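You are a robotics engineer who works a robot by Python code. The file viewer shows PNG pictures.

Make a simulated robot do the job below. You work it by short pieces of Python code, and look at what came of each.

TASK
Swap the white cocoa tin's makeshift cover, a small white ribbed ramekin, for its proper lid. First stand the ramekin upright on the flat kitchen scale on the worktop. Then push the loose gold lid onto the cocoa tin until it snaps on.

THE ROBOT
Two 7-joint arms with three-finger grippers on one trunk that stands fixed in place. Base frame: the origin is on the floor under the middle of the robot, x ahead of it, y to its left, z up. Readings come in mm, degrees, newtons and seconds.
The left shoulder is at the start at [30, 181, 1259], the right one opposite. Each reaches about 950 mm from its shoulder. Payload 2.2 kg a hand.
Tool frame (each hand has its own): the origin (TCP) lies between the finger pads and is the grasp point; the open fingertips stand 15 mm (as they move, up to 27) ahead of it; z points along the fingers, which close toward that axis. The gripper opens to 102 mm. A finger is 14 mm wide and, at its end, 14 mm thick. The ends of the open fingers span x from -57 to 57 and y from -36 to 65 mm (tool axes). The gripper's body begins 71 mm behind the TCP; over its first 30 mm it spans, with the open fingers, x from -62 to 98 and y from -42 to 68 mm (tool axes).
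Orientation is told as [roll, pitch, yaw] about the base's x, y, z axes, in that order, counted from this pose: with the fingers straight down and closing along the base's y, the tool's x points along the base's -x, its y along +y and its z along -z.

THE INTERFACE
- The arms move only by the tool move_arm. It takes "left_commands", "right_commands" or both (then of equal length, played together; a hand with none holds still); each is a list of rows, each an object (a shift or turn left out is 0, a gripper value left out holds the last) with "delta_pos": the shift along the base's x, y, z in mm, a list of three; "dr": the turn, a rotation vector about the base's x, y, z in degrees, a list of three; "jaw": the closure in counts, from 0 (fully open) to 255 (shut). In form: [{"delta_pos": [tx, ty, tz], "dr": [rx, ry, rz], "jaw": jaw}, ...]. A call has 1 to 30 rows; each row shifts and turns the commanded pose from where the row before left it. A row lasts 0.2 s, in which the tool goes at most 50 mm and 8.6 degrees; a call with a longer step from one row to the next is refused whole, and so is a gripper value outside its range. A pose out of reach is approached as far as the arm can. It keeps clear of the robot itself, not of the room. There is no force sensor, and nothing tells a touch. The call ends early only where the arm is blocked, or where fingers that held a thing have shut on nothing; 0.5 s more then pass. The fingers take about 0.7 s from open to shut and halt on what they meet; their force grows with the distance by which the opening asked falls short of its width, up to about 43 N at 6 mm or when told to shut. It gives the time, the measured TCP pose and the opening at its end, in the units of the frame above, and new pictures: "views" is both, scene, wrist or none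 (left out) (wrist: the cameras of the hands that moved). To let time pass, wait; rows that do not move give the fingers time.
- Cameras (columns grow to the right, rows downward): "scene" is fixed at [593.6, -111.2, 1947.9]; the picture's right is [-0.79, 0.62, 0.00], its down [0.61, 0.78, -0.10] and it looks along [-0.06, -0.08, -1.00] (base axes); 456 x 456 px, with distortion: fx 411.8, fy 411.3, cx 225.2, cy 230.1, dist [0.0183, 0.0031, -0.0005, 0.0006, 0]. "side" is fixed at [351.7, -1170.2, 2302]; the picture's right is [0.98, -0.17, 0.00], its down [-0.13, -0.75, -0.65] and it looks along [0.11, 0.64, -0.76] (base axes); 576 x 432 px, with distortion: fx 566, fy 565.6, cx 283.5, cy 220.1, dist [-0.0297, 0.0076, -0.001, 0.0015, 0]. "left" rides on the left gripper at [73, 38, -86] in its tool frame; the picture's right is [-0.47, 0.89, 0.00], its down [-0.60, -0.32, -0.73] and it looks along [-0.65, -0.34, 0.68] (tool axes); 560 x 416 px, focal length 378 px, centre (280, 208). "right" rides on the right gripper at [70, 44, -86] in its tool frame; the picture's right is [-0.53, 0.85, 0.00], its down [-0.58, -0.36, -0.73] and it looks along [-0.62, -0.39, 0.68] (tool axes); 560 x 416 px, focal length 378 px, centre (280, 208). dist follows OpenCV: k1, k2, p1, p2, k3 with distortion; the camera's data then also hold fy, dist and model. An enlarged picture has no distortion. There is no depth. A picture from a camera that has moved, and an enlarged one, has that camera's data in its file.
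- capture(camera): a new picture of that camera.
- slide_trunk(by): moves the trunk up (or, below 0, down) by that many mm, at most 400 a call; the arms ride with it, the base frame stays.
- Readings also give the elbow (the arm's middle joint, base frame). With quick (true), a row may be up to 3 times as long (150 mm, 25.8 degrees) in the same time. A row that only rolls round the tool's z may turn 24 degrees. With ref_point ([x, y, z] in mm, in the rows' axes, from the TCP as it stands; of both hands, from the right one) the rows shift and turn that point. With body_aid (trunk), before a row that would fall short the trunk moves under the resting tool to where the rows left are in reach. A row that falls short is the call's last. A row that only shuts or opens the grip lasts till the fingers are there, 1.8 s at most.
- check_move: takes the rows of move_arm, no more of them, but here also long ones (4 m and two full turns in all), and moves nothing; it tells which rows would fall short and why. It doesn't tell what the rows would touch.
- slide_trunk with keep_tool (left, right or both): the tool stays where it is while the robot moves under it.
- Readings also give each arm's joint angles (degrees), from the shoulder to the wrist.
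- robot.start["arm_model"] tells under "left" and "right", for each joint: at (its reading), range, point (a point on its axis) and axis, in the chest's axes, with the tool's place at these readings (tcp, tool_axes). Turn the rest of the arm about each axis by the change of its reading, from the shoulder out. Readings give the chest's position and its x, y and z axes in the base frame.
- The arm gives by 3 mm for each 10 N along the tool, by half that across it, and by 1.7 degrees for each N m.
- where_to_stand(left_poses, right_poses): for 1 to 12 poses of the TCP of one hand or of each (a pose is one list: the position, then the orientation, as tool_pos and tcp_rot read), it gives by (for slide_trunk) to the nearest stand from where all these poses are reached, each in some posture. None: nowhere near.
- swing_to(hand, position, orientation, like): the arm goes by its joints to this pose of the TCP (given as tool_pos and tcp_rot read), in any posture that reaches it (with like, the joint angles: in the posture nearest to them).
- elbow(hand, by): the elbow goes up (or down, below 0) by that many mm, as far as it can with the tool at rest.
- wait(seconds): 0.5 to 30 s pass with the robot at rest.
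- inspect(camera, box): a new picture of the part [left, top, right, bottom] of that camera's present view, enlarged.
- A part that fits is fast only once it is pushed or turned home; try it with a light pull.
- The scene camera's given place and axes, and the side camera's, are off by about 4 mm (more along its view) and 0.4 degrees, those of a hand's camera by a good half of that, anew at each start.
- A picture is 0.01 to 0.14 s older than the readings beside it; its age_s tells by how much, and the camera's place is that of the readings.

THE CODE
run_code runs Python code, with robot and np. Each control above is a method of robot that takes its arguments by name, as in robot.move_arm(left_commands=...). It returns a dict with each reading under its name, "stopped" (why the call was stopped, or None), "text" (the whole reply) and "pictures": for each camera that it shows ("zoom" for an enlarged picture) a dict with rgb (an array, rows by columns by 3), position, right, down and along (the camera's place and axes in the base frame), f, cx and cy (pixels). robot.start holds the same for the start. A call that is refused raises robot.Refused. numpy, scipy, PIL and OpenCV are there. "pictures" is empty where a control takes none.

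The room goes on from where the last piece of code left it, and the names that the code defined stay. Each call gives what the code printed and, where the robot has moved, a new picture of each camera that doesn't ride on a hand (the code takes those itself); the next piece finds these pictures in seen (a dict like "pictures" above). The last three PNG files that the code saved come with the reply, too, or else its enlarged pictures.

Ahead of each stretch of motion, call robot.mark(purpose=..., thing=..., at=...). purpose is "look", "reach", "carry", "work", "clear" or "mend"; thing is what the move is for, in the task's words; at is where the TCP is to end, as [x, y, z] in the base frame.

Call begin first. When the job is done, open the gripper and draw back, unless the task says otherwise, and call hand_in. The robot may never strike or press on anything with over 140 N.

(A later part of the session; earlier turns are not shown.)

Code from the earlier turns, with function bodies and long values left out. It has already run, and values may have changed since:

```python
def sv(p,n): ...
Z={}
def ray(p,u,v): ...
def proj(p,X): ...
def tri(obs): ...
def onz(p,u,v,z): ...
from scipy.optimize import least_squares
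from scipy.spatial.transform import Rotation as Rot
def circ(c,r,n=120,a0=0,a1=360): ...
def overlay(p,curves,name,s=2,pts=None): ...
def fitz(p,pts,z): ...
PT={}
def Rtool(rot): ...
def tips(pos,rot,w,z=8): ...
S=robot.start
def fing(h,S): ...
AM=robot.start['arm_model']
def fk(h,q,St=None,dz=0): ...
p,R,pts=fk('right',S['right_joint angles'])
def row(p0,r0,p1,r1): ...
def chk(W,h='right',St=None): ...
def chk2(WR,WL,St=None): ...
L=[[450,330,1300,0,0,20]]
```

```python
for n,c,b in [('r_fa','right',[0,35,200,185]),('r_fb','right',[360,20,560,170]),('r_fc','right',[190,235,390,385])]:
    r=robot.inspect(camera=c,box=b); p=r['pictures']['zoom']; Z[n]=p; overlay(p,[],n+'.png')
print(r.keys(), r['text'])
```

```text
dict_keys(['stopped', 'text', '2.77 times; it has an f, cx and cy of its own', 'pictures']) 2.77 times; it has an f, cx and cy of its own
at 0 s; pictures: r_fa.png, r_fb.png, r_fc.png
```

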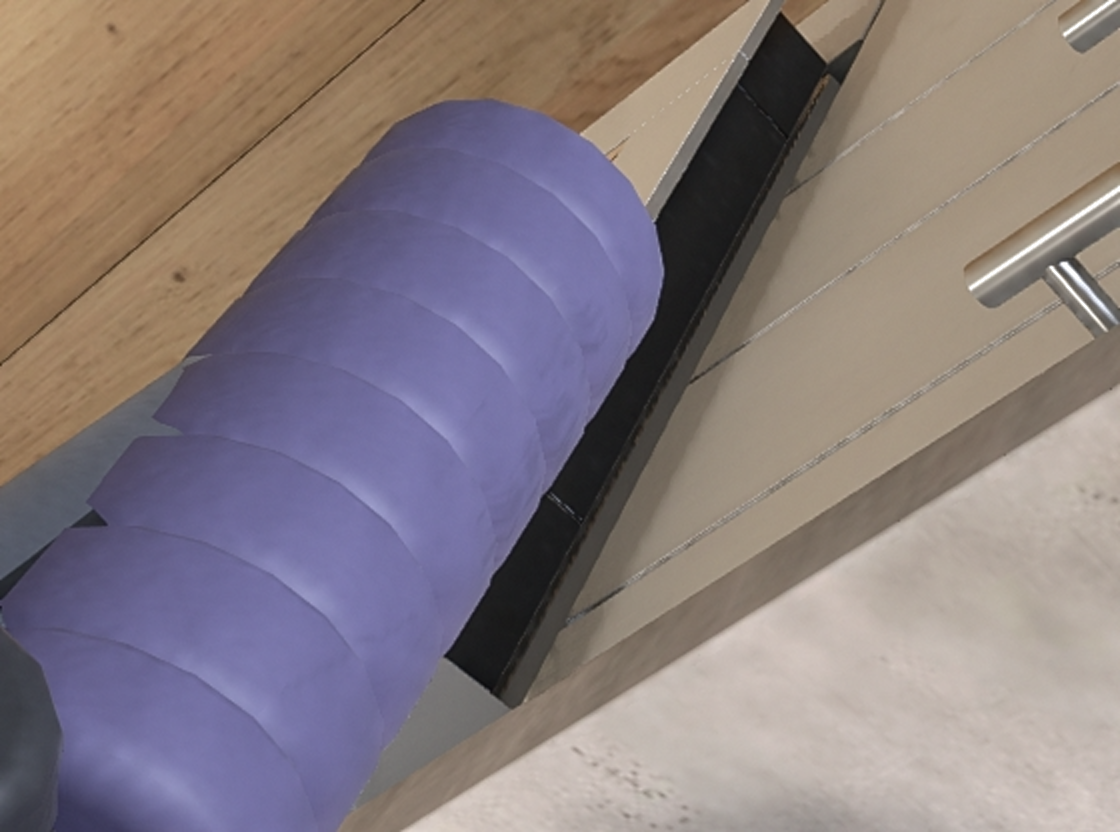

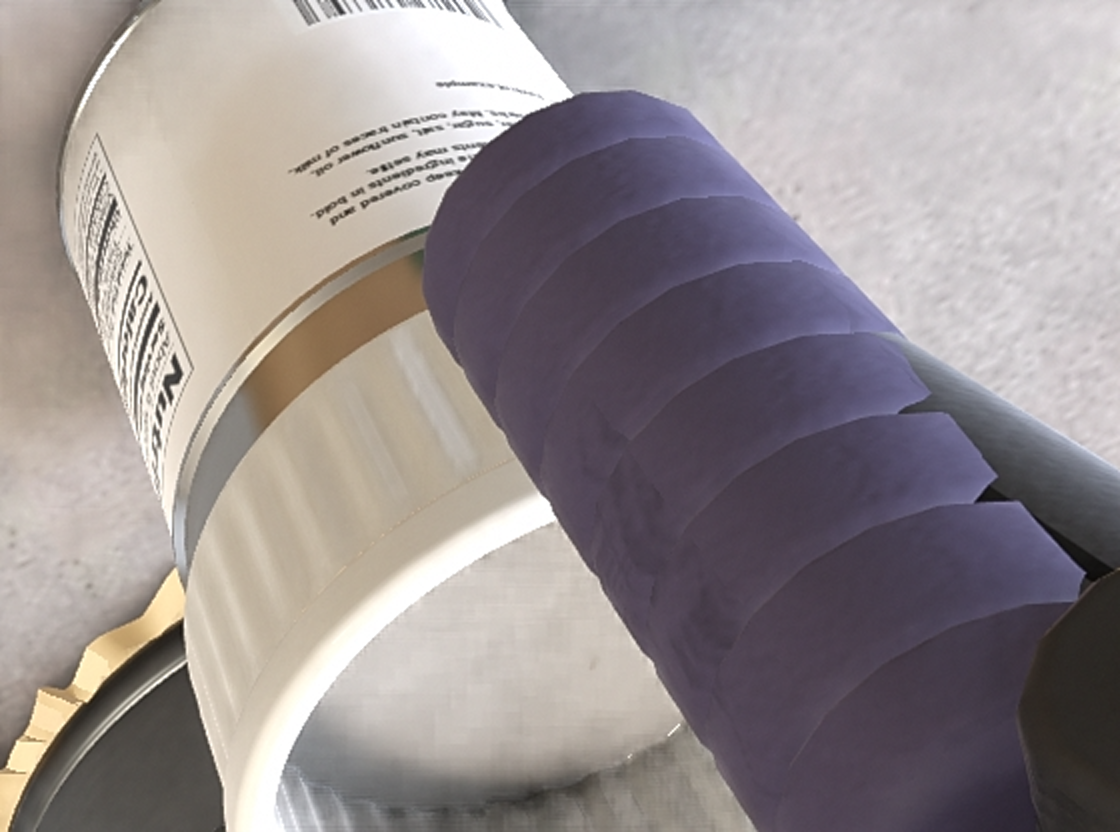

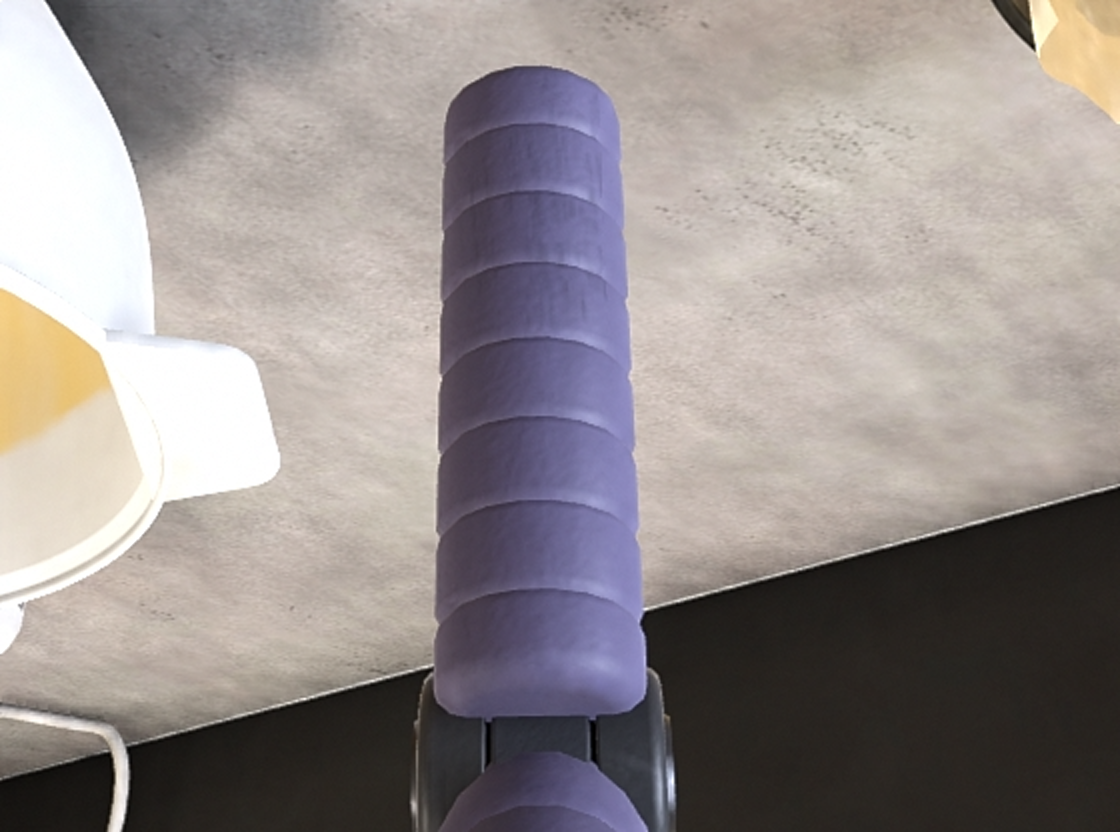

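```python
def h2(L): return (np.array(L,float)+.5)/2-.5
def camof(n): return {'s':'scene','d':'side','r':'right','l':'left'}[n[0]]
def corr(p,x):
    B=np.stack([p['right'],p['down'],p['along']],1); U,_,Vt=np.linalg.svd(B); B=U@Vt; B2=B@Rot.from_rotvec(np.radians(x[3:6])).as_matrix()
    q=dict(p);q['position']=p['position']+B@x[:3];q['right'],q['down'],q['along']=B2.T;return q
def rays(p,uv):
    uv=np.asarray(uv,float);d=p['along']+np.outer((uv[:,0]-p['cx'])/p['f'],p['right'])+np.outer((uv[:,1]-p['cy'])/p['f'],p['down']);return p['position'],d/np.linalg.norm(d,axis=1)[:,None]
def cres(p,uv,c,r,Rm=np.eye(3)):
    # signed distance (mm) of rays from a circle, + outside
    o,d=rays(p,uv);o=Rm.T@(o-c);d=d@Rm;P=o+d*(-o[2]/d[:,2])[:,None];rho=np.linalg.norm(P[:,:2],axis=1);a=np.arctan2(P[:,1],P[:,0])
    for _ in range(4):
        Q=r*np.stack([np.cos(a),np.sin(a),0*a],1);T=r*np.stack([-np.sin(a),np.cos(a),0*a],1)
        e=np.cross(Q-o,d);g=np.cross(T,d);a=a-(e*g).sum(1)/(g*g).sum(1)
    Q=r*np.stack([np.cos(a),np.sin(a),0*a],1)
    return np.sign(rho-r)*np.linalg.norm(np.cross(Q-o,d),axis=1)
SE={('r_fa',-30):[[(400,120),(480,99),(560,122),(630,180),(663,265)],[(400,150),(450,148),(520,175),(580,222),(618,280)],[(340,212),(400,210),(470,235),(530,280),(570,330)],[(270,281),(340,278),(410,297),(470,338),(520,395)],[(200,357),(270,351),(340,371),(400,400),(455,455)],[(140,436),(210,434),(290,457),(350,492),(410,555)],[(80,527),(150,528),(230,550),(300,595),(355,655)],[(40,629),(110,640),(190,675),(255,720),(295,780)]],
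('r_fb',90):[[(680,106),(610,90),(530,114),(460,172),(426,245)],[(690,138),(620,139),(550,175),(490,235),(460,290)],[(760,202),(690,196),(620,220),(555,270),(510,335)],[(810,267),(740,260),(680,285),(610,335),(565,405)],[(860,333),(790,335),(720,370),(660,412),(620,460)],[(930,412),(860,416),(790,446),(730,488),(680,540)],[(1000,501),(930,505),(860,540),(790,590),(740,640)],[(1060,603),(990,610),(920,650),(860,692),(810,750)]],
('r_fc',210):[[(460,90),(490,72),(530,66),(570,71),(603,91)],[(460,143),(490,129),(530,124),(575,128),(605,143)],[(460,208),(490,195),(530,190),(575,195),(608,210)],[(460,280),(490,267),(530,262),(575,266),(610,279)],[(460,354),(490,342),(535,337),(580,341),(612,355)],[(460,432),(490,421),(535,416),(580,420),(615,434)],[(460,516),(490,505),(535,500),(580,503),(618,516)],[(460,604),(490,593),(535,589),(580,592),(620,603)]],
('s_rh',210):[[(180,585),(195,595),(212,597),(232,588),(242,570)]],('s_rh',90):[[(662,770),(675,785),(695,789),(718,782),(729,762)]],
('d_rh',-30):[[(292,820),(305,833),(325,836),(345,830),(356,812)]],('d_rh',210):[[(798,740),(810,754),(830,758),(852,751),(863,733)]]}
PAR={}  # name:(init,sigma)
def par(n,v,s): PAR[n]=(np.atleast_1d(np.array(v,float)),np.atleast_1d(np.array(s,float))*np.ones(np.size(v)))
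for c in ['scene','side']: par(c,[0]*6,[3,3,6,.3,.3,.3])
for c in ['left','right']: par(c,[0]*6,[2,2,4,.2,.2,.2])
par('fg',[57.5,6.6,15,9,5.5,6.3],[.6,1,.7,3,3,1])
par('tin',[535,-420],100);par('tz',910,100);par('ram',[535,-420,1085,42,2.5],[100,100,100,100,1]);par('tb',41,20);par('lab',[1020,41],50);par('rb',[1040,42],50)
par('lid',[740,-175,925,35],100);par('lb',41,20)
OB=[]
def ob(n,uv,fn,s=.4): OB.append((n,np.array(uv,float),fn,s))
f_out=lambda V,p,uv:cres(p,uv,V['ram'][:3],V['ram'][3])-V['ram'][4]
f_in=lambda V,p,uv:cres(p,uv,V['ram'][:3],V['ram'][3])+V['ram'][4]
f_tb=lambda V,p,uv:cres(p,uv,np.r_[V['tin'],V['tz']+.7],V['tb'][0])
f_lab=lambda V,p,uv:cres(p,uv,np.r_[V['tin'],V['lab'][0]],V['lab'][1])
f_rb=lambda V,p,uv:cres(p,uv,np.r_[V['ram'][:2],V['rb'][0]],V['rb'][1])
f_gr=lambda V,p,uv:cres(p,uv,V['lid'][:3],V['lid'][3])
f_lb=lambda V,p,uv:cres(p,uv,np.r_[V['lid'][:2],V['tz']+.3],V['lb'][0])
ob('s_tin',h2([(176,380),(425,134),(250,205),(600,205),(189,300),(550,168),(210,505),(650,275)]),f_out)
ob('s_tin',h2([(645,400),(595,520),(420,598),(300,560),(520,577)]),f_in)
ob('d_tin',h2([(358,256),(562,78),(767,256),(420,130),(706,130)]),f_out)
ob('d_tin',h2([(395,322),(450,383),(560,414),(660,390),(725,325)]),f_in)
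ob('r_tin',h2([(496,650),(524,722),(600,774),(700,792),(800,778),(880,742)]),f_out)
ob('r_tin',h2([(533,610),(560,550),(620,494),(700,449)]),f_in)
ob('s_tin',h2([(738,620),(715,715),(650,782),(560,809),(480,797),(420,757)]),f_tb)
ob('d_tin',h2([(376,640),(400,712),(460,763),(545,786),(630,768),(690,712),(711,640)]),f_tb)
ob('r_tin',h2([(379,205),(395,140),(440,77),(500,35),(570,17),(630,26),(670,55)]),f_tb)
ob('d_tin',h2([(385,468),(420,513),(480,550),(560,564),(640,546),(700,503),(720,478)]),f_lab)
ob('r_tin',h2([(459,430),(478,375),(520,320),(575,272),(630,240)]),f_lab)
ob('s_tin',h2([(400,680),(480,688),(560,672),(630,625),(680,550)]),f_lab)
ob('d_tin',h2([(385,432),(430,487),(490,517),(560,527),(630,514),(690,480),(730,430)]),f_rb)
ob('r_tin',h2([(471,470),(495,410),(540,360),(590,320),(635,293)]),f_rb)
ob('s_tin',h2([(380,657),(460,675),(540,662),(620,610),(670,540),(688,480)]),f_rb)
for n in ['s_lid','d_lid','l_lid']: ob(n,PT[n,'groove'],f_gr)
ob('l_lid',[(122,140),(150,88),(200,52),(265,38),(340,52),(400,88),(440,143),(451,195)],f_lb)
ob('d_lid',[(197,238),(220,263),(270,279),(320,270),(349,243)],f_lb)
R0=Rtool(S['right_tcp_rot']);P0=np.array(S['right_tool_pos'])
for (n,a),LL in SE.items():
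    for k,L_ in enumerate(LL):
        def f(V,p,uv,a=a,k=k):
            g=V['fg'];z=g[2] if k==0 else g[3]-(k-1)*g[4]
            return cres(p,uv,P0+R0@[g[0]*np.cos(np.radians(a)),g[0]*np.sin(np.radians(a)),z],g[5] if k==0 else g[1],R0)
        ob(n,h2(L_),f,.25 if n[0]=='r' else .7)
def pt(name,obs,init,s=.6):
    par(name,init,200)
    for n,u,v in obs:
        def f(V,p,uv,name=name):
            X=V[name];return (proj(p,X)-uv[0])*((X-p['position'])@p['along'])/p['f']
        ob(n,[(u,v)],f,s)
pt('text',[('s_scale',150,290),('d_scale',421,192),('left0',429,46)],[760,100,927],1)
def CP(n,V):
    p=corr(Z[n],V[camof(n)]); k='st_'+str(Z[n].get('st'))
    if k in V and n[0]=='r': p=corr(p,V[k])
    return p
VV={}
def solve():
    global VV
    names=list(PAR);x0=np.concatenate([PAR[n][0] for n in names]);sg=np.concatenate([PAR[n][1] for n in names]);ix=np.cumsum([0]+[len(PAR[n][0]) for n in names])
    un=lambda x:{n:x[ix[i]:ix[i+1]] for i,n in enumerate(names)}
    def res(x):
        V=un(x);C={n:CP(n,V) for n in set(o[0] for o in OB)}
        return np.concatenate([(x-x0)/sg]+[np.ravel(f(V,C[n],uv))/s for n,uv,f,s in OB])
    r=least_squares(res,np.concatenate([VV.get(n,PAR[n][0]) for n in names]),x_scale='jac',max_nfev=25);VV=un(r.x);sd=un(np.sqrt(np.diag(np.linalg.inv(r.jac.T@r.jac))))
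    print('rms',np.sqrt(np.mean(r.fun**2)))
    for n in names: print(n,VV[n].round(2),'+-',sd[n].round(1))
np.set_printoptions(suppress=True,linewidth=150)
solve()
```

```text
rms 0.7507640094917158
scene [ 0.39  2.73  6.44 -0.3   0.29 -0.17] +- [1.6 2.  2.5 0.1 0.1 0.1]
side [ 0.21  0.21  3.11  0.13 -0.12  0.26] +- [1.9 2.2 3.9 0.1 0.1 0.1]
left [-0.88  0.13 -4.16  0.02 -0.1   0.03] +- [1.6 1.4 2.  0.1 0.2 0.2]
right [-0.59  0.61  5.65 -0.09 -0.02  0.06] +- [0.2 0.5 0.7 0.1 0.1 0. ]
fg [57.92  6.68 14.87  9.32  5.99  6.52] +- [0.2 0.1 0.6 0.7 0.  0.1]
tin [ 537.33 -419.99] +- [0.5 0.4]
tz [910.73] +- [1.5]
ram [ 537.24 -419.64 1079.17   42.42    2.34] +- [0.5 0.3 0.9 0.1 0.1]
tb [39.33] +- [0.2]
lab [1019.98   41.63] +- [1.3 0.3]
rb [1036.98   42.64] +- [1.2 0.3]
lid [ 736.95 -173.19  927.48   34.54] +- [1.3 1.1 1.5 0.2]
lb [40.93] +- [0.3]
text [757.35 105.68 928.11] +- [1.9 2.1 2.8]
at 0 s; pictures: none, as the robot has not moved
```

```python
from scipy.interpolate import PchipInterpolator
ST=dict(S)
def upd(r):
    for k,v in r.items():
        if k not in('pictures',): ST[k]=v
    print('stopped:',r['stopped'],'t',r.get('time'),'R',r.get('right_tool_pos'),r.get('right_tcp_rot'),r.get('right_width'),'q',r.get('right_joint angles'),'chest',r.get('chest position'));return r
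def path(h,W,n=None,v=38,jaw=None,rad=30,start=None):
    # W: list of 6-vectors; corners rounded, eased speed
    P=[np.r_[ST[h+'_tool_pos'],ST[h+'_tcp_rot']] if start is None else np.array(start,float)]+[np.array(w,float) for w in W]
    D=[P[0]]
    for i in range(1,len(P)-1):
        a,b,c=P[i-1],P[i],P[i+1];la=np.linalg.norm((b-a)[:3]);lc=np.linalg.norm((c-b)[:3])
        p=b+(a-b)*min(.5,rad/la);q=b+(c-b)*min(.5,rad/lc)
        for t in np.linspace(0,1,12): D.append((1-t)**2*p+2*t*(1-t)*b+t*t*q)
    D.append(P[-1]);D=np.array(D);dd=np.diff(D,axis=0)
    s=np.r_[0,np.cumsum(np.maximum(np.linalg.norm(dd[:,:3],axis=1),6*np.linalg.norm(dd[:,3:],axis=1))+1e-9)]
    if n is None: n=int(np.ceil(s[-1]/v))+2
    w=np.minimum(np.minimum(np.arange(1,n+1),np.arange(n,0,-1)),3.);u=np.r_[0,np.cumsum(w)]/w.sum()*s[-1]
    Q=np.stack([np.interp(u,s,D[:,k]) for k in range(6)],1)
    rows=[row(Q[i,:3],Q[i,3:],Q[i+1,:3],Q[i+1,3:]) for i in range(n)]
    if jaw is not None: rows[0]['jaw']=jaw
    return rows
rr=path('right',[[525,-424,1150,0,0,0],[537.2,-419.6,1116,0,0,0]],n=10)
ll=path('left',[[470,290,1300,0,0,0]],n=10)
print(robot.check_move(right_commands=rr,left_commands=ll)['text'])
robot.mark(purpose='reach',thing='small white ribbed ramekin',at=[537,-420,1070])
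r=upd(robot.move_arm(right_commands=rr,left_commands=ll,views='wrist'))
Z['r1']=r['pictures']['right'];Z['r1']['st']=1;Z['l1']=r['pictures']['left']
V=VV
overlay(CP('r1',V),[circ(V['ram'][:3],V['ram'][3]+V['ram'][4]),circ(V['ram'][:3],V['ram'][3]-V['ram'][4])],'a.png');overlay(Z['l1'],[],'b.png')
```

```text
every row is in reach
stopped: None t 3.6 R [537.4, -417.9, 1117.1] [0.0, 0.1, 0.0] 99.7 q [20.7, 22.0, 16.7, 79.7, -22.6, 56.4, -8.9] chest [4.0, -0.1, 1257.8]
at 4 s; pictures: scene, side, a.png, b.png
```

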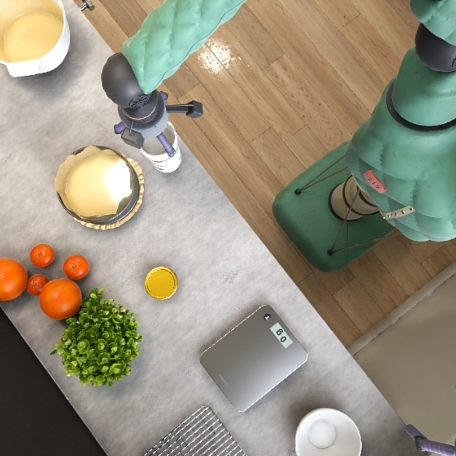

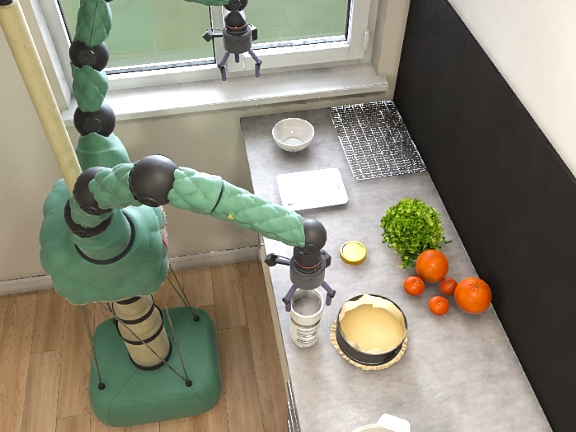

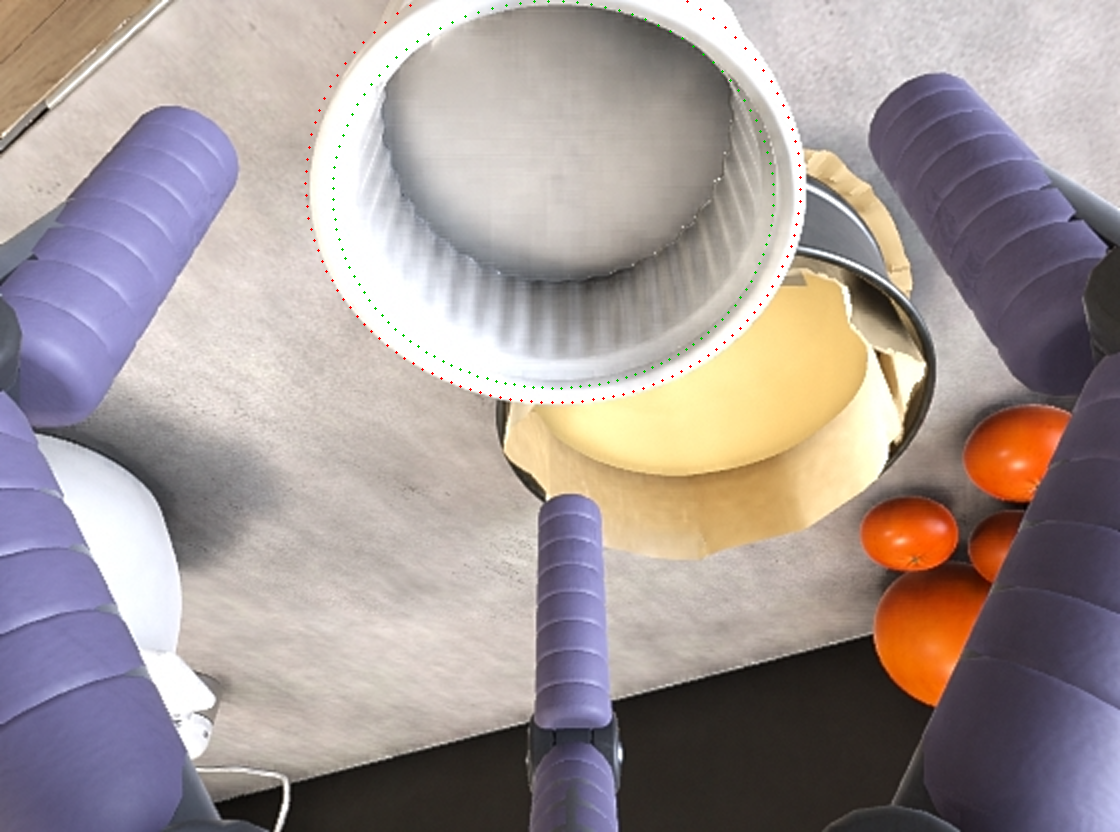

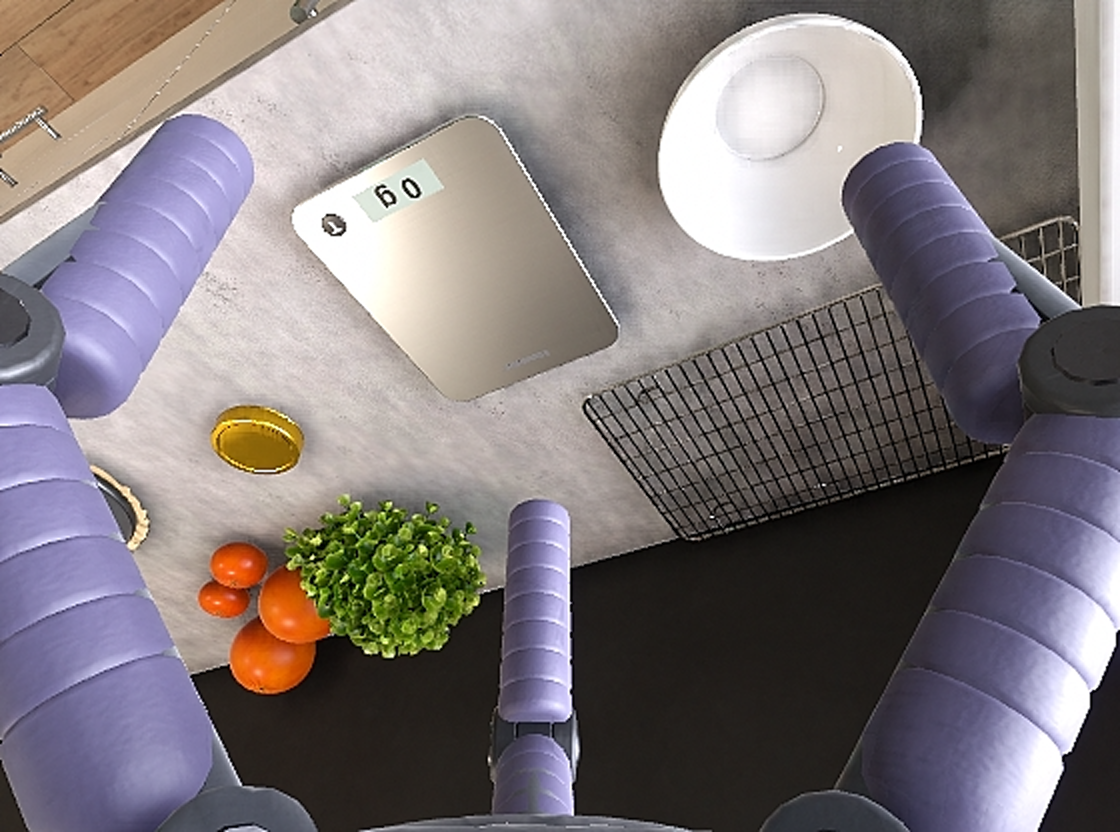

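```python
for n,c,b in [('l_scale','left',[135,50,325,210]),('l_lid1','left',[90,190,170,250]),('s_scale1','scene',[192,296,314,418])]:
    r=robot.inspect(camera=c,box=b); p=r['pictures']['zoom']; Z[n]=p; overlay(p,[],n+'.png')
```

```text
at 4 s; pictures: l_scale.png, l_lid1.png, s_scale1.png
```

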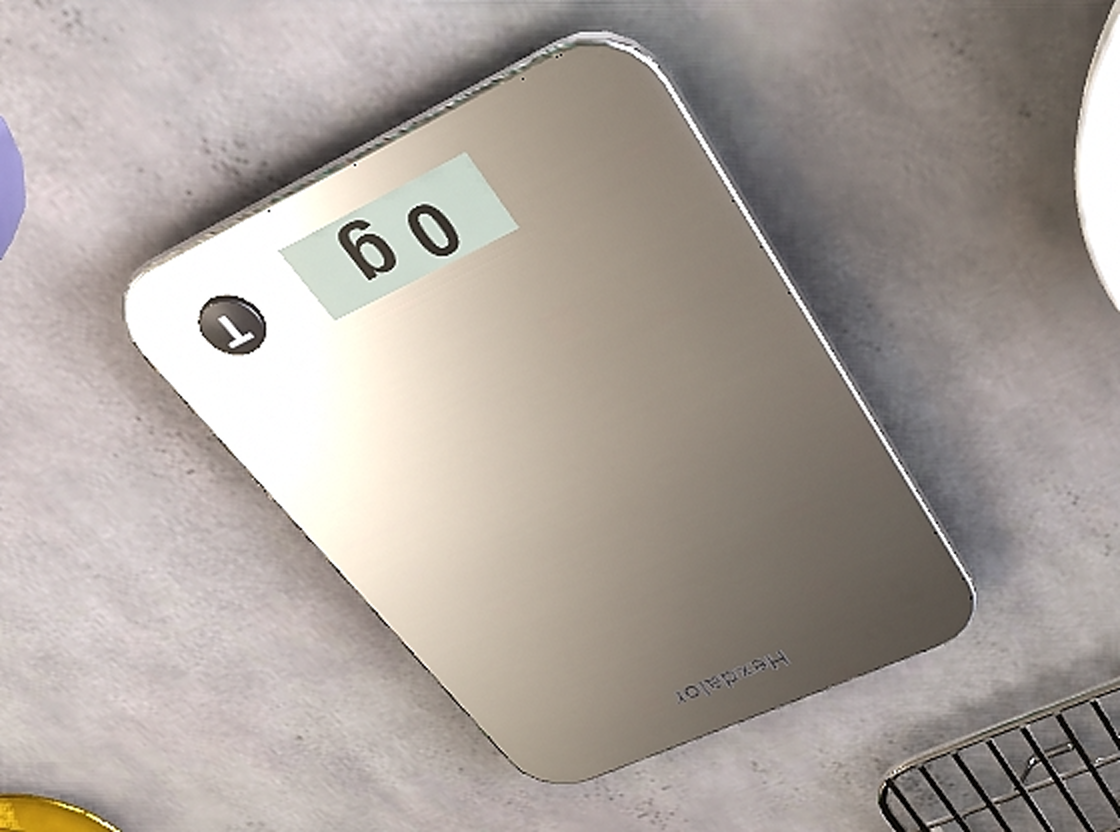

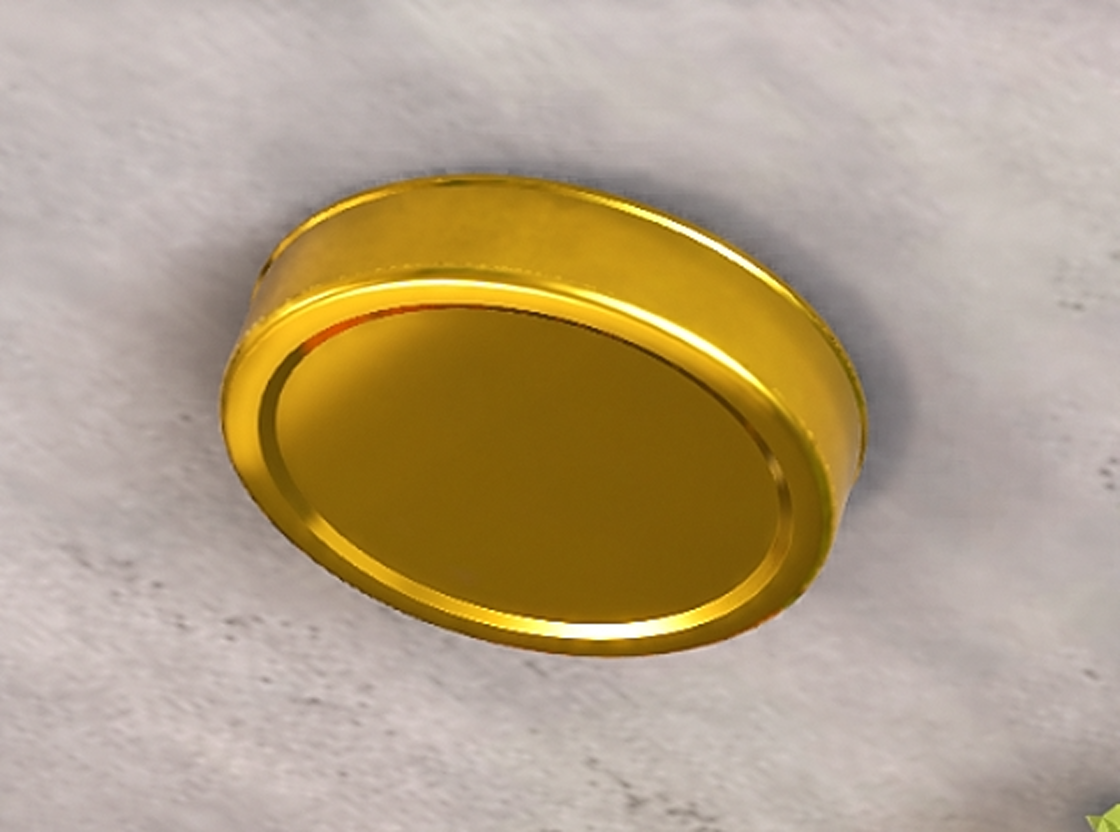

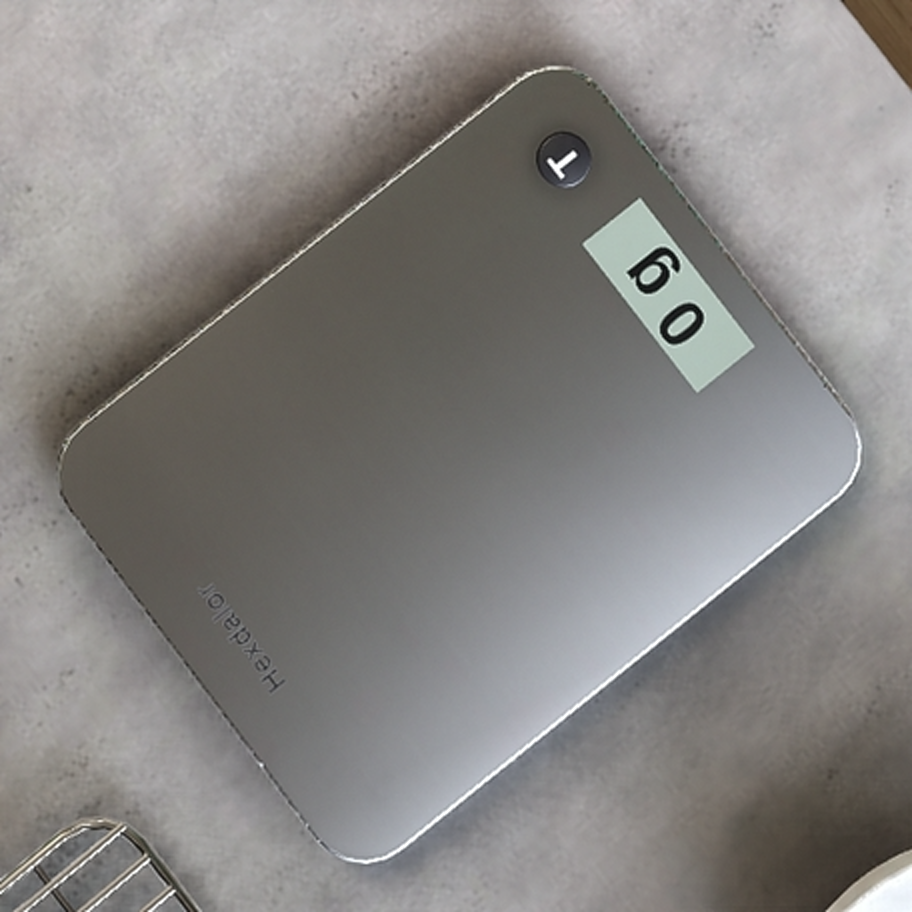

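```python
for i,(a,b,c) in enumerate([((278,251),(639,198),(115,270)),((467,152),(755,347),(97,196)),((519,228),(698,392),(136,191)),((333,321),(582,243),(154,264))]):
    pt('disp%d'%i,[('l_scale',*h2(a)),('s_scale1',*h2(b)),('d_scale',*c)],[585,100,928],.6)
ob('l_lid1',h2([(258,425),(300,344),(440,304),(600,330),(730,402),(793,510),(750,600),(600,639),(440,610),(300,525)]),f_gr)
ob('l_lid1',h2([(255,285),(310,217),(400,181),(480,173),(600,190),(720,241),(820,322),(866,420)]),f_lb)
par('st_1',[0]*6,[.5,.5,.5,.05,.05,.05])
ob('r1',h2([(311,185),(322,110),(360,48),(330,280),(400,360),(480,394),(560,404),(650,390),(740,335),(795,255),(806,180),(790,100)]),f_out,.3)
ob('r1',h2([(560,6),(480,18),(640,17),(700,50),(420,50)]),f_in,.3)
solve();V=VV
print([onz(CP('s_scale1',V),*h2(u),V['disp0'][2]).round(0) for u in [(555,66),(862,455),(362,863),(58,472)]])
print([onz(CP('s_lid',V),u,v,z).round(0) for u,v in [(75,425),(15,385),(85,450)] for z in (980,1050)])
```

```text
rms 0.7395136082217643
scene [ 0.77  3.07  2.82 -0.37  0.3  -0.22] +- [1.4 2.  1.7 0.1 0.1 0.1]
side [-0.5  -0.85 -0.97  0.11 -0.1   0.16] +- [1.6 1.9 3.  0.1 0.1 0.1]
left [ 0.04  0.96 -4.21  0.1   0.    0.12] +- [1.2 1.3 1.4 0.1 0.1 0.1]
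right [-0.75  0.49  5.59 -0.09  0.06  0.09] +- [0.2 0.5 0.6 0.1 0.1 0. ]
fg [58.02  6.7  15.06  9.51  6.    6.53] +- [0.2 0.1 0.6 0.7 0.  0.1]
tin [ 538.04 -419.52] +- [0.4 0.3]
tz [909.35] +- [1.1]
ram [ 537.82 -419.2  1078.25   42.57    2.6 ] +- [0.3 0.3 0.8 0.1 0.1]
tb [39.42] +- [0.2]
lab [1018.9    41.64] +- [1.2 0.3]
rb [1036.27   42.74] +- [1.  0.3]
lid [ 738.2  -171.68  926.84   34.7 ] +- [0.8 0.8 1.1 0.1]
lb [40.85] +- [0.2]
text [758.53 108.02 927.65] +- [1.2 1.4 2.2]
disp0 [571.39  78.04 927.51] +- [0.8 1.1 1.3]
disp1 [571.4  138.16 927.39] +- [0.8 1.1 1.3]
disp2 [594.82 137.93 927.71] +- [0.8 1.1 1.3]
disp3 [594.62  77.96 928.22] +- [0.8 1.1 1.3]
st_1 [-0.21 -0.24  0.16 -0.    0.    0.01] +- [0.3 0.2 0.4 0.  0.  0. ]
[array([567.,  28., 928.]), array([565., 186., 928.]), array([771., 187., 928.]), array([774.,  31., 928.])]
[array([ 822., -144.,  980.]), array([ 806., -141., 1050.]), array([ 831., -170.,  980.]), array([ 814., -166., 1050.]), array([ 825., -134.,  980.]), array([ 808., -132., 1050.])]
at 4 s; pictures: none, as the robot has not moved
```

```python
robot.mark(purpose='reach',thing='small white ribbed ramekin',at=[537.8,-419.2,1072])
rr=path('right',[[537.8,-419.2,1072,0,0,0]],n=5)+[{'delta_pos':[0,0,0]},{'jaw':90}]
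r=upd(robot.move_arm(right_commands=rr,views='wrist'))
Z['r2']=r['pictures']['right'];G_ram=np.array(r['right_tool_pos'])
overlay(CP('r2',V),[circ(V['ram'][:3],V['ram'][3]+V['ram'][4])],'a.png')
Z['d_t2']=robot.inspect(camera='side',box=[270,280,345,355])['pictures']['zoom'];overlay(CP('d_t2',V),[circ(np.r_[V['tin'],V['tz']+.7],V['tb'][0],30,160,350),circ(np.r_[V['ram'][:2],V['rb'][0]],V['rb'][1],30,160,350)],'b.png')
print(chk([[538,-419,1115,0,0,0],[670,70,1040,0,0,0],[680,105,1000,0,0,0],[680,105,960,0,0,0]],St=ST)['text'])
```

```text
stopped: None t 6.5 R [537.1, -417.8, 1073.9] [-0.2, -0.3, 0.0] 84.7 q [22.3, 24.4, 18.9, 79.9, -24.1, 51.2, -7.9] chest [3.9, -0.1, 1257.9]
every row is in reach
at 7 s; pictures: scene, side, a.png, b.png
```

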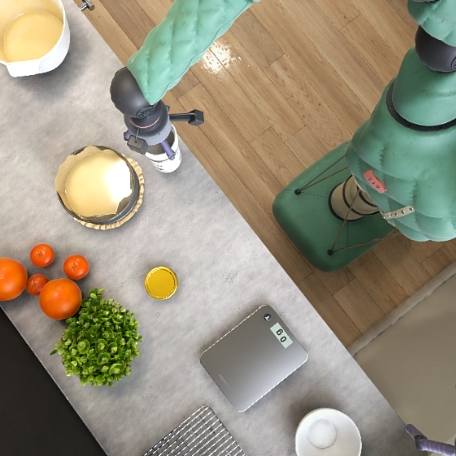

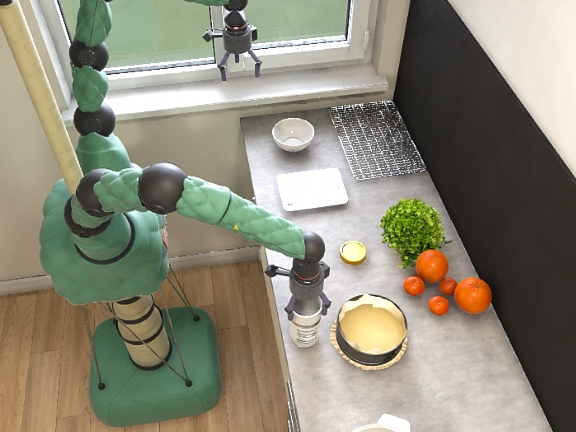

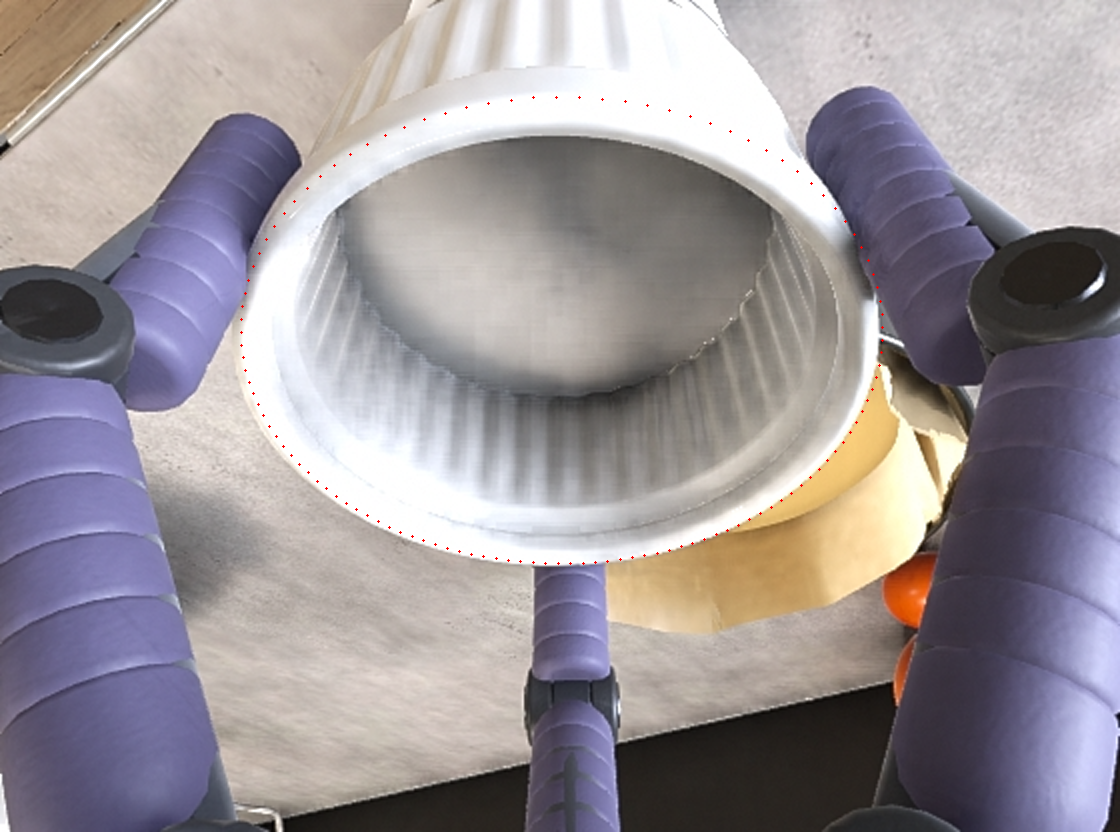

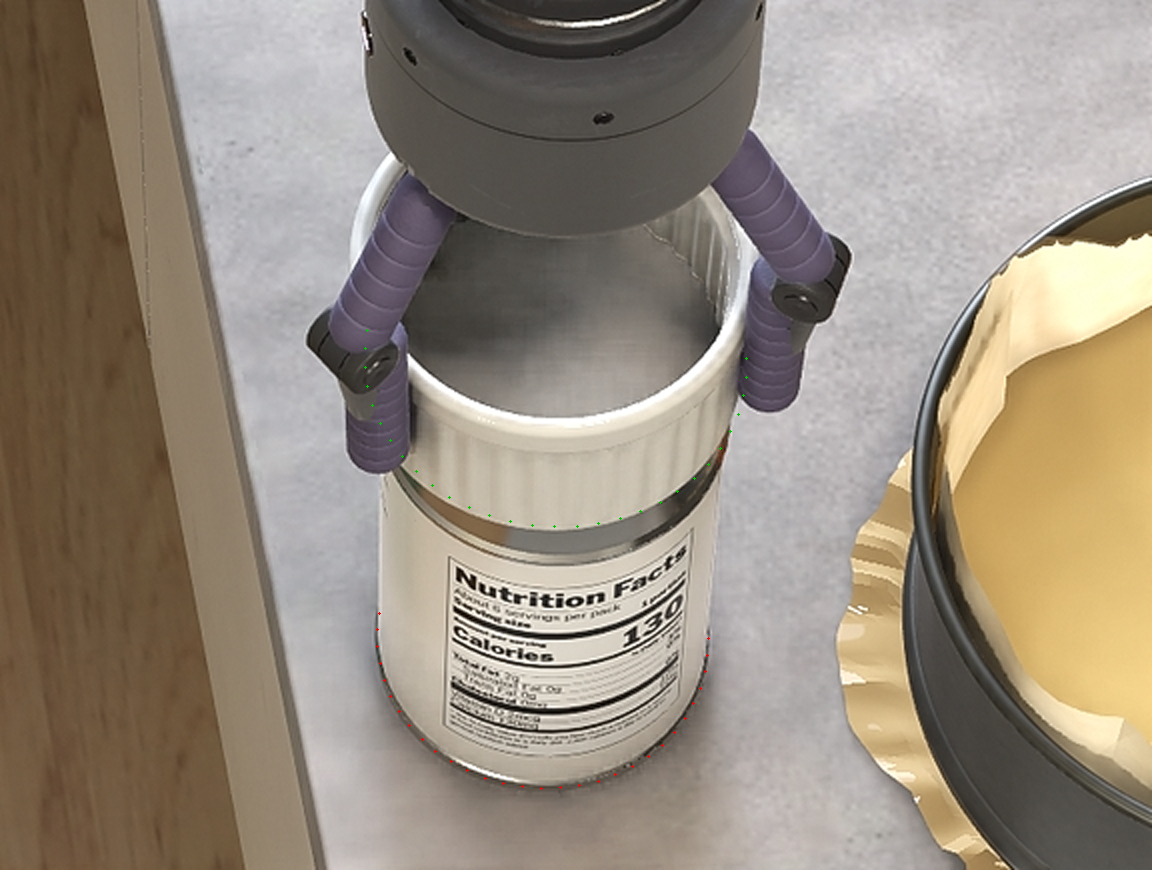

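```python
robot.mark(purpose='carry',thing='small white ribbed ramekin',at=[679,105,967])
rr=path('right',[[537.1,-417.8,1125,-.2,-.3,0],[679,105,1050,0,0,0],[679,105,982,0,0,0]],v=38,rad=35)
print(len(rr),robot.check_move(right_commands=rr)['text'])
r=upd(robot.move_arm(right_commands=rr,views='wrist'))
Z['r3']=r['pictures']['right'];overlay(Z['r3'],[],'a.png')
Z['d_t3']=robot.inspect(camera='side',box=[270,285,345,355])['pictures']['zoom'];overlay(CP('d_t3',V),[],'b.png')
Z['s_t3']=robot.inspect(camera='scene',box=[125,110,195,180])['pictures']['zoom'];overlay(CP('s_t3',V),[],'c.png')
```

```text
19 every row is in reach
stopped: None t 11.7 R [679.1, 105.1, 980.4] [0.3, 0.0, -0.1] 84.7 q [-21.2, 80.5, 7.4, 32.2, -19.8, 68.4, 30.0] chest [5.4, 2.3, 1258.3]
at 12 s; pictures: scene, side, a.png, b.png, c.png
```

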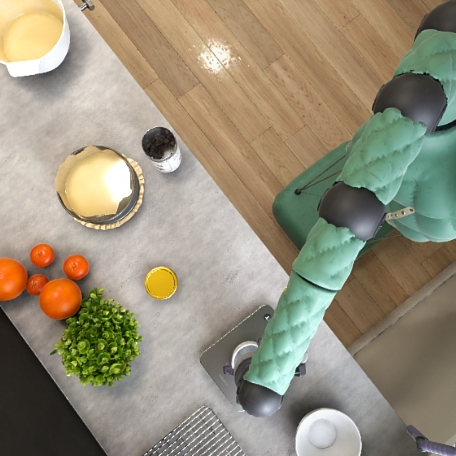

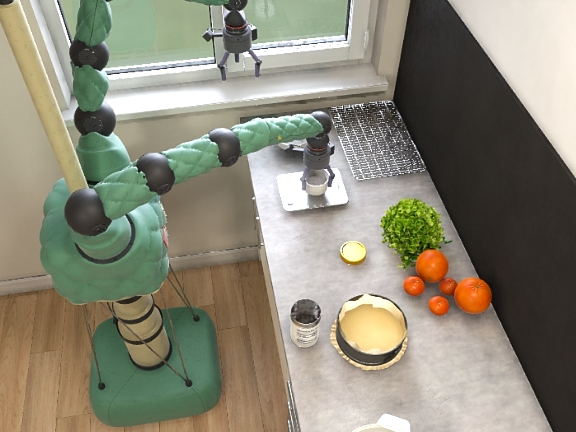

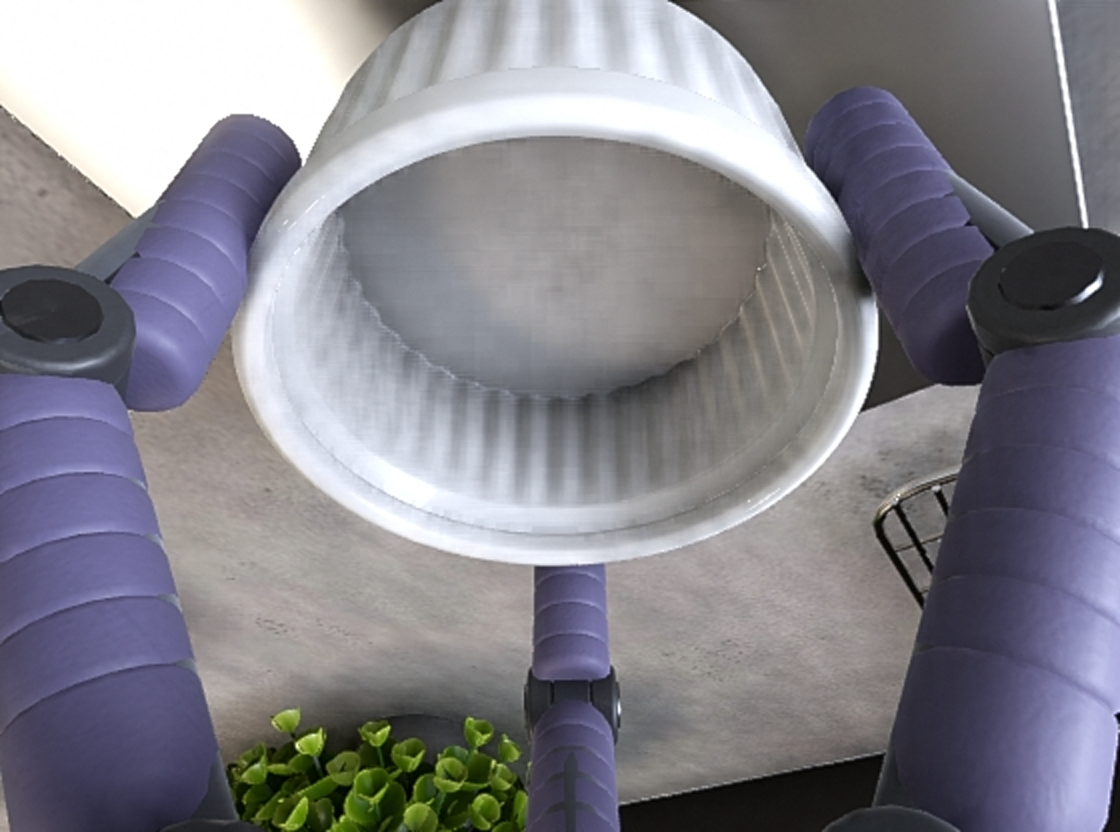

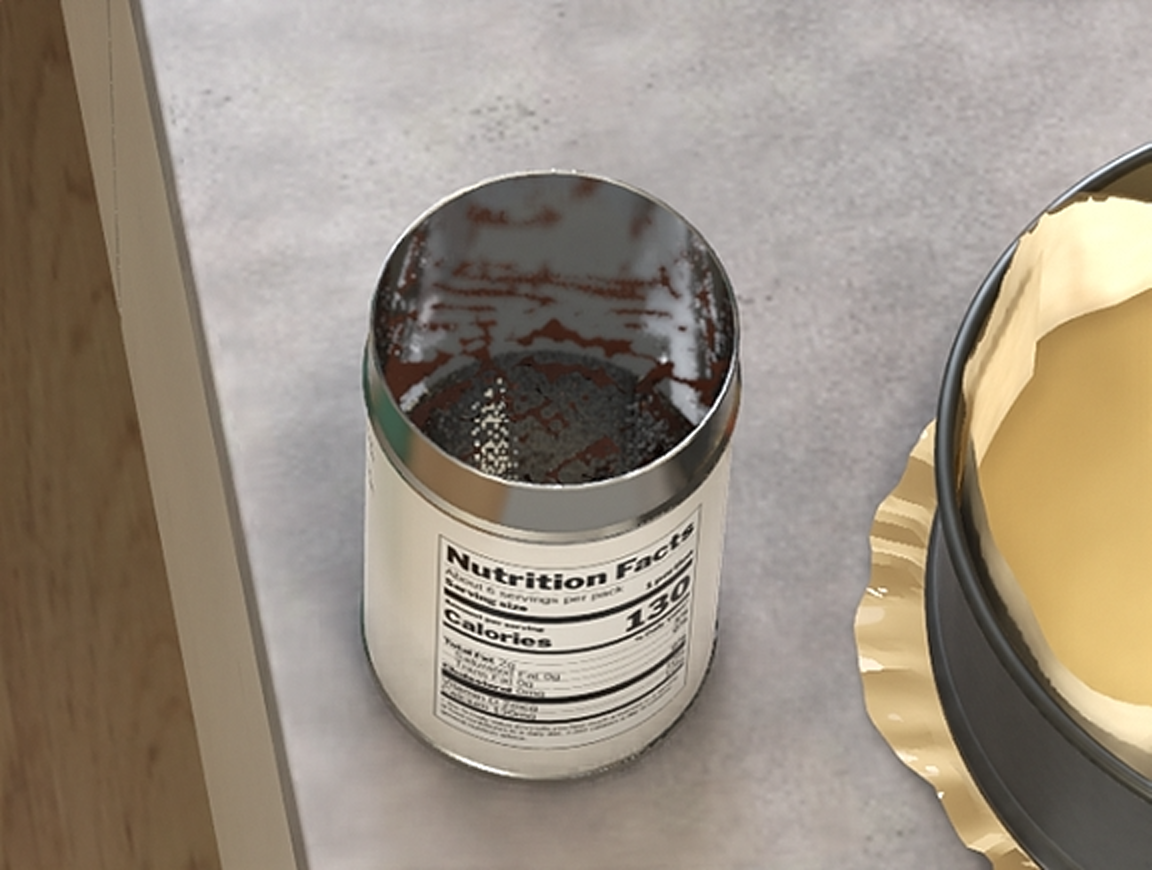

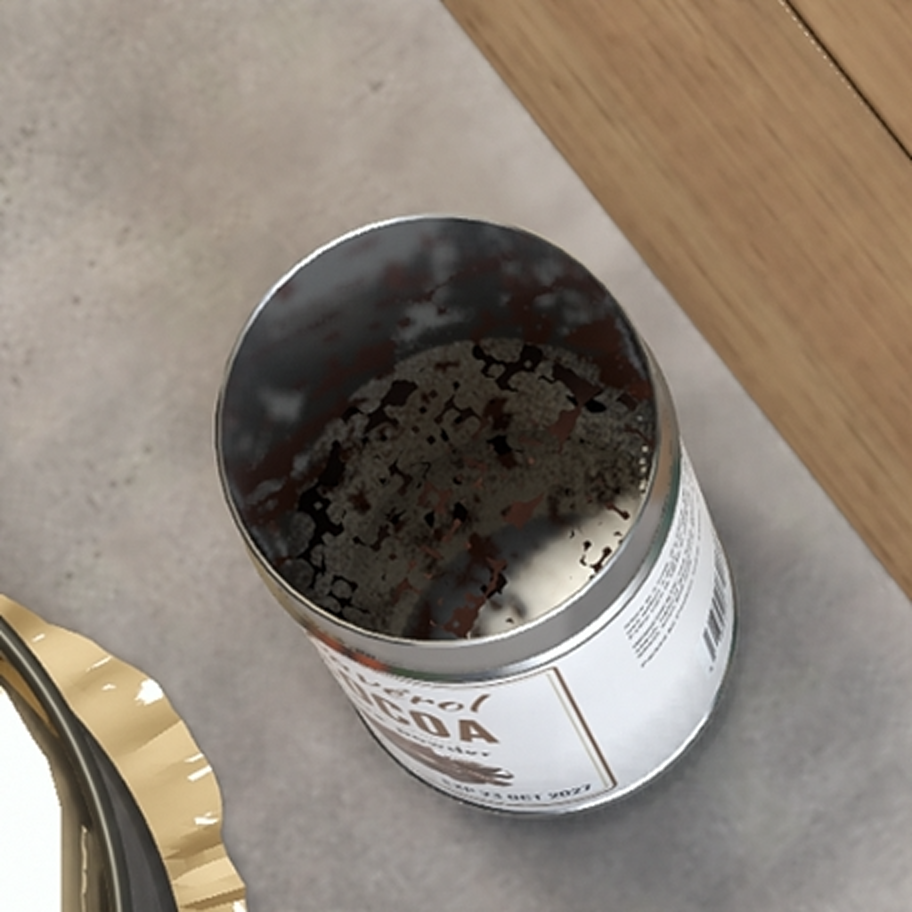

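```python
par('mouth',[538,-419.5,1036,39],100)
f_m=lambda V,p,uv:cres(p,uv,V['mouth'][:3],V['mouth'][3])
ob('d_t3',h2([(371,330),(553,172),(737,330),(553,487),(424,218),(683,218),(424,442),(683,441)]),f_m,.3)
ob('s_t3',h2([(218,425),(430,216),(659,425),(440,642),(282,279),(590,277),(283,582),(594,580)]),f_m,.3)
solve();V=VV
for n in ['d_t3','s_t3']: overlay(CP(n,V),[circ(V['mouth'][:3],V['mouth'][3],60),circ(np.r_[V['tin'],V['tz']+.7],V['tb'][0],60),circ(np.r_[V['tin'],V['lab'][0]],V['lab'][1],60)],n+'.png')
Z['d_s3']=robot.inspect(camera='side',box=[270,150,360,218])['pictures']['zoom'];overlay(CP('d_s3',V),[],'b.png')
```

```text
rms 0.7499389475525178
scene [ 0.63  3.6   2.71 -0.33  0.31 -0.21] +- [1.4 1.9 1.7 0.1 0.1 0.1]
side [-0.08 -0.59 -0.52  0.12 -0.11  0.17] +- [1.6 1.9 2.9 0.1 0.1 0.1]
left [ 0.04  0.91 -4.25  0.1  -0.    0.12] +- [1.2 1.3 1.4 0.1 0.1 0.1]
right [-0.75  0.51  5.58 -0.08  0.06  0.09] +- [0.2 0.5 0.6 0.1 0.1 0. ]
fg [58.02  6.69 15.04  9.5   6.    6.53] +- [0.2 0.1 0.6 0.7 0.  0.1]
tin [ 537.97 -419.51] +- [0.4 0.3]
tz [909.39] +- [1.1]
ram [ 537.78 -419.2  1078.29   42.57    2.6 ] +- [0.3 0.3 0.8 0.1 0.1]
tb [39.38] +- [0.2]
lab [1019.01   41.65] +- [1.2 0.3]
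rb [1036.35   42.75] +- [1.  0.3]
lid [ 738.09 -171.68  926.86   34.7 ] +- [0.8 0.8 1.1 0.1]
lb [40.85] +- [0.2]
text [758.44 108.   927.62] +- [1.2 1.4 2.2]
disp0 [571.31  78.03 927.51] +- [0.8 1.1 1.2]
disp1 [571.32 138.16 927.4 ] +- [0.8 1.1 1.3]
disp2 [594.74 137.92 927.7 ] +- [0.8 1.1 1.3]
disp3 [594.54  77.95 928.22] +- [0.8 1.1 1.2]
st_1 [-0.23 -0.25  0.13 -0.    0.    0.01] +- [0.3 0.2 0.4 0.  0.  0. ]
mouth [ 537.83 -419.21 1034.33   38.13] +- [0.3 0.3 0.8 0.1]
at 12 s; pictures: d_t3.png, s_t3.png, b.png
```

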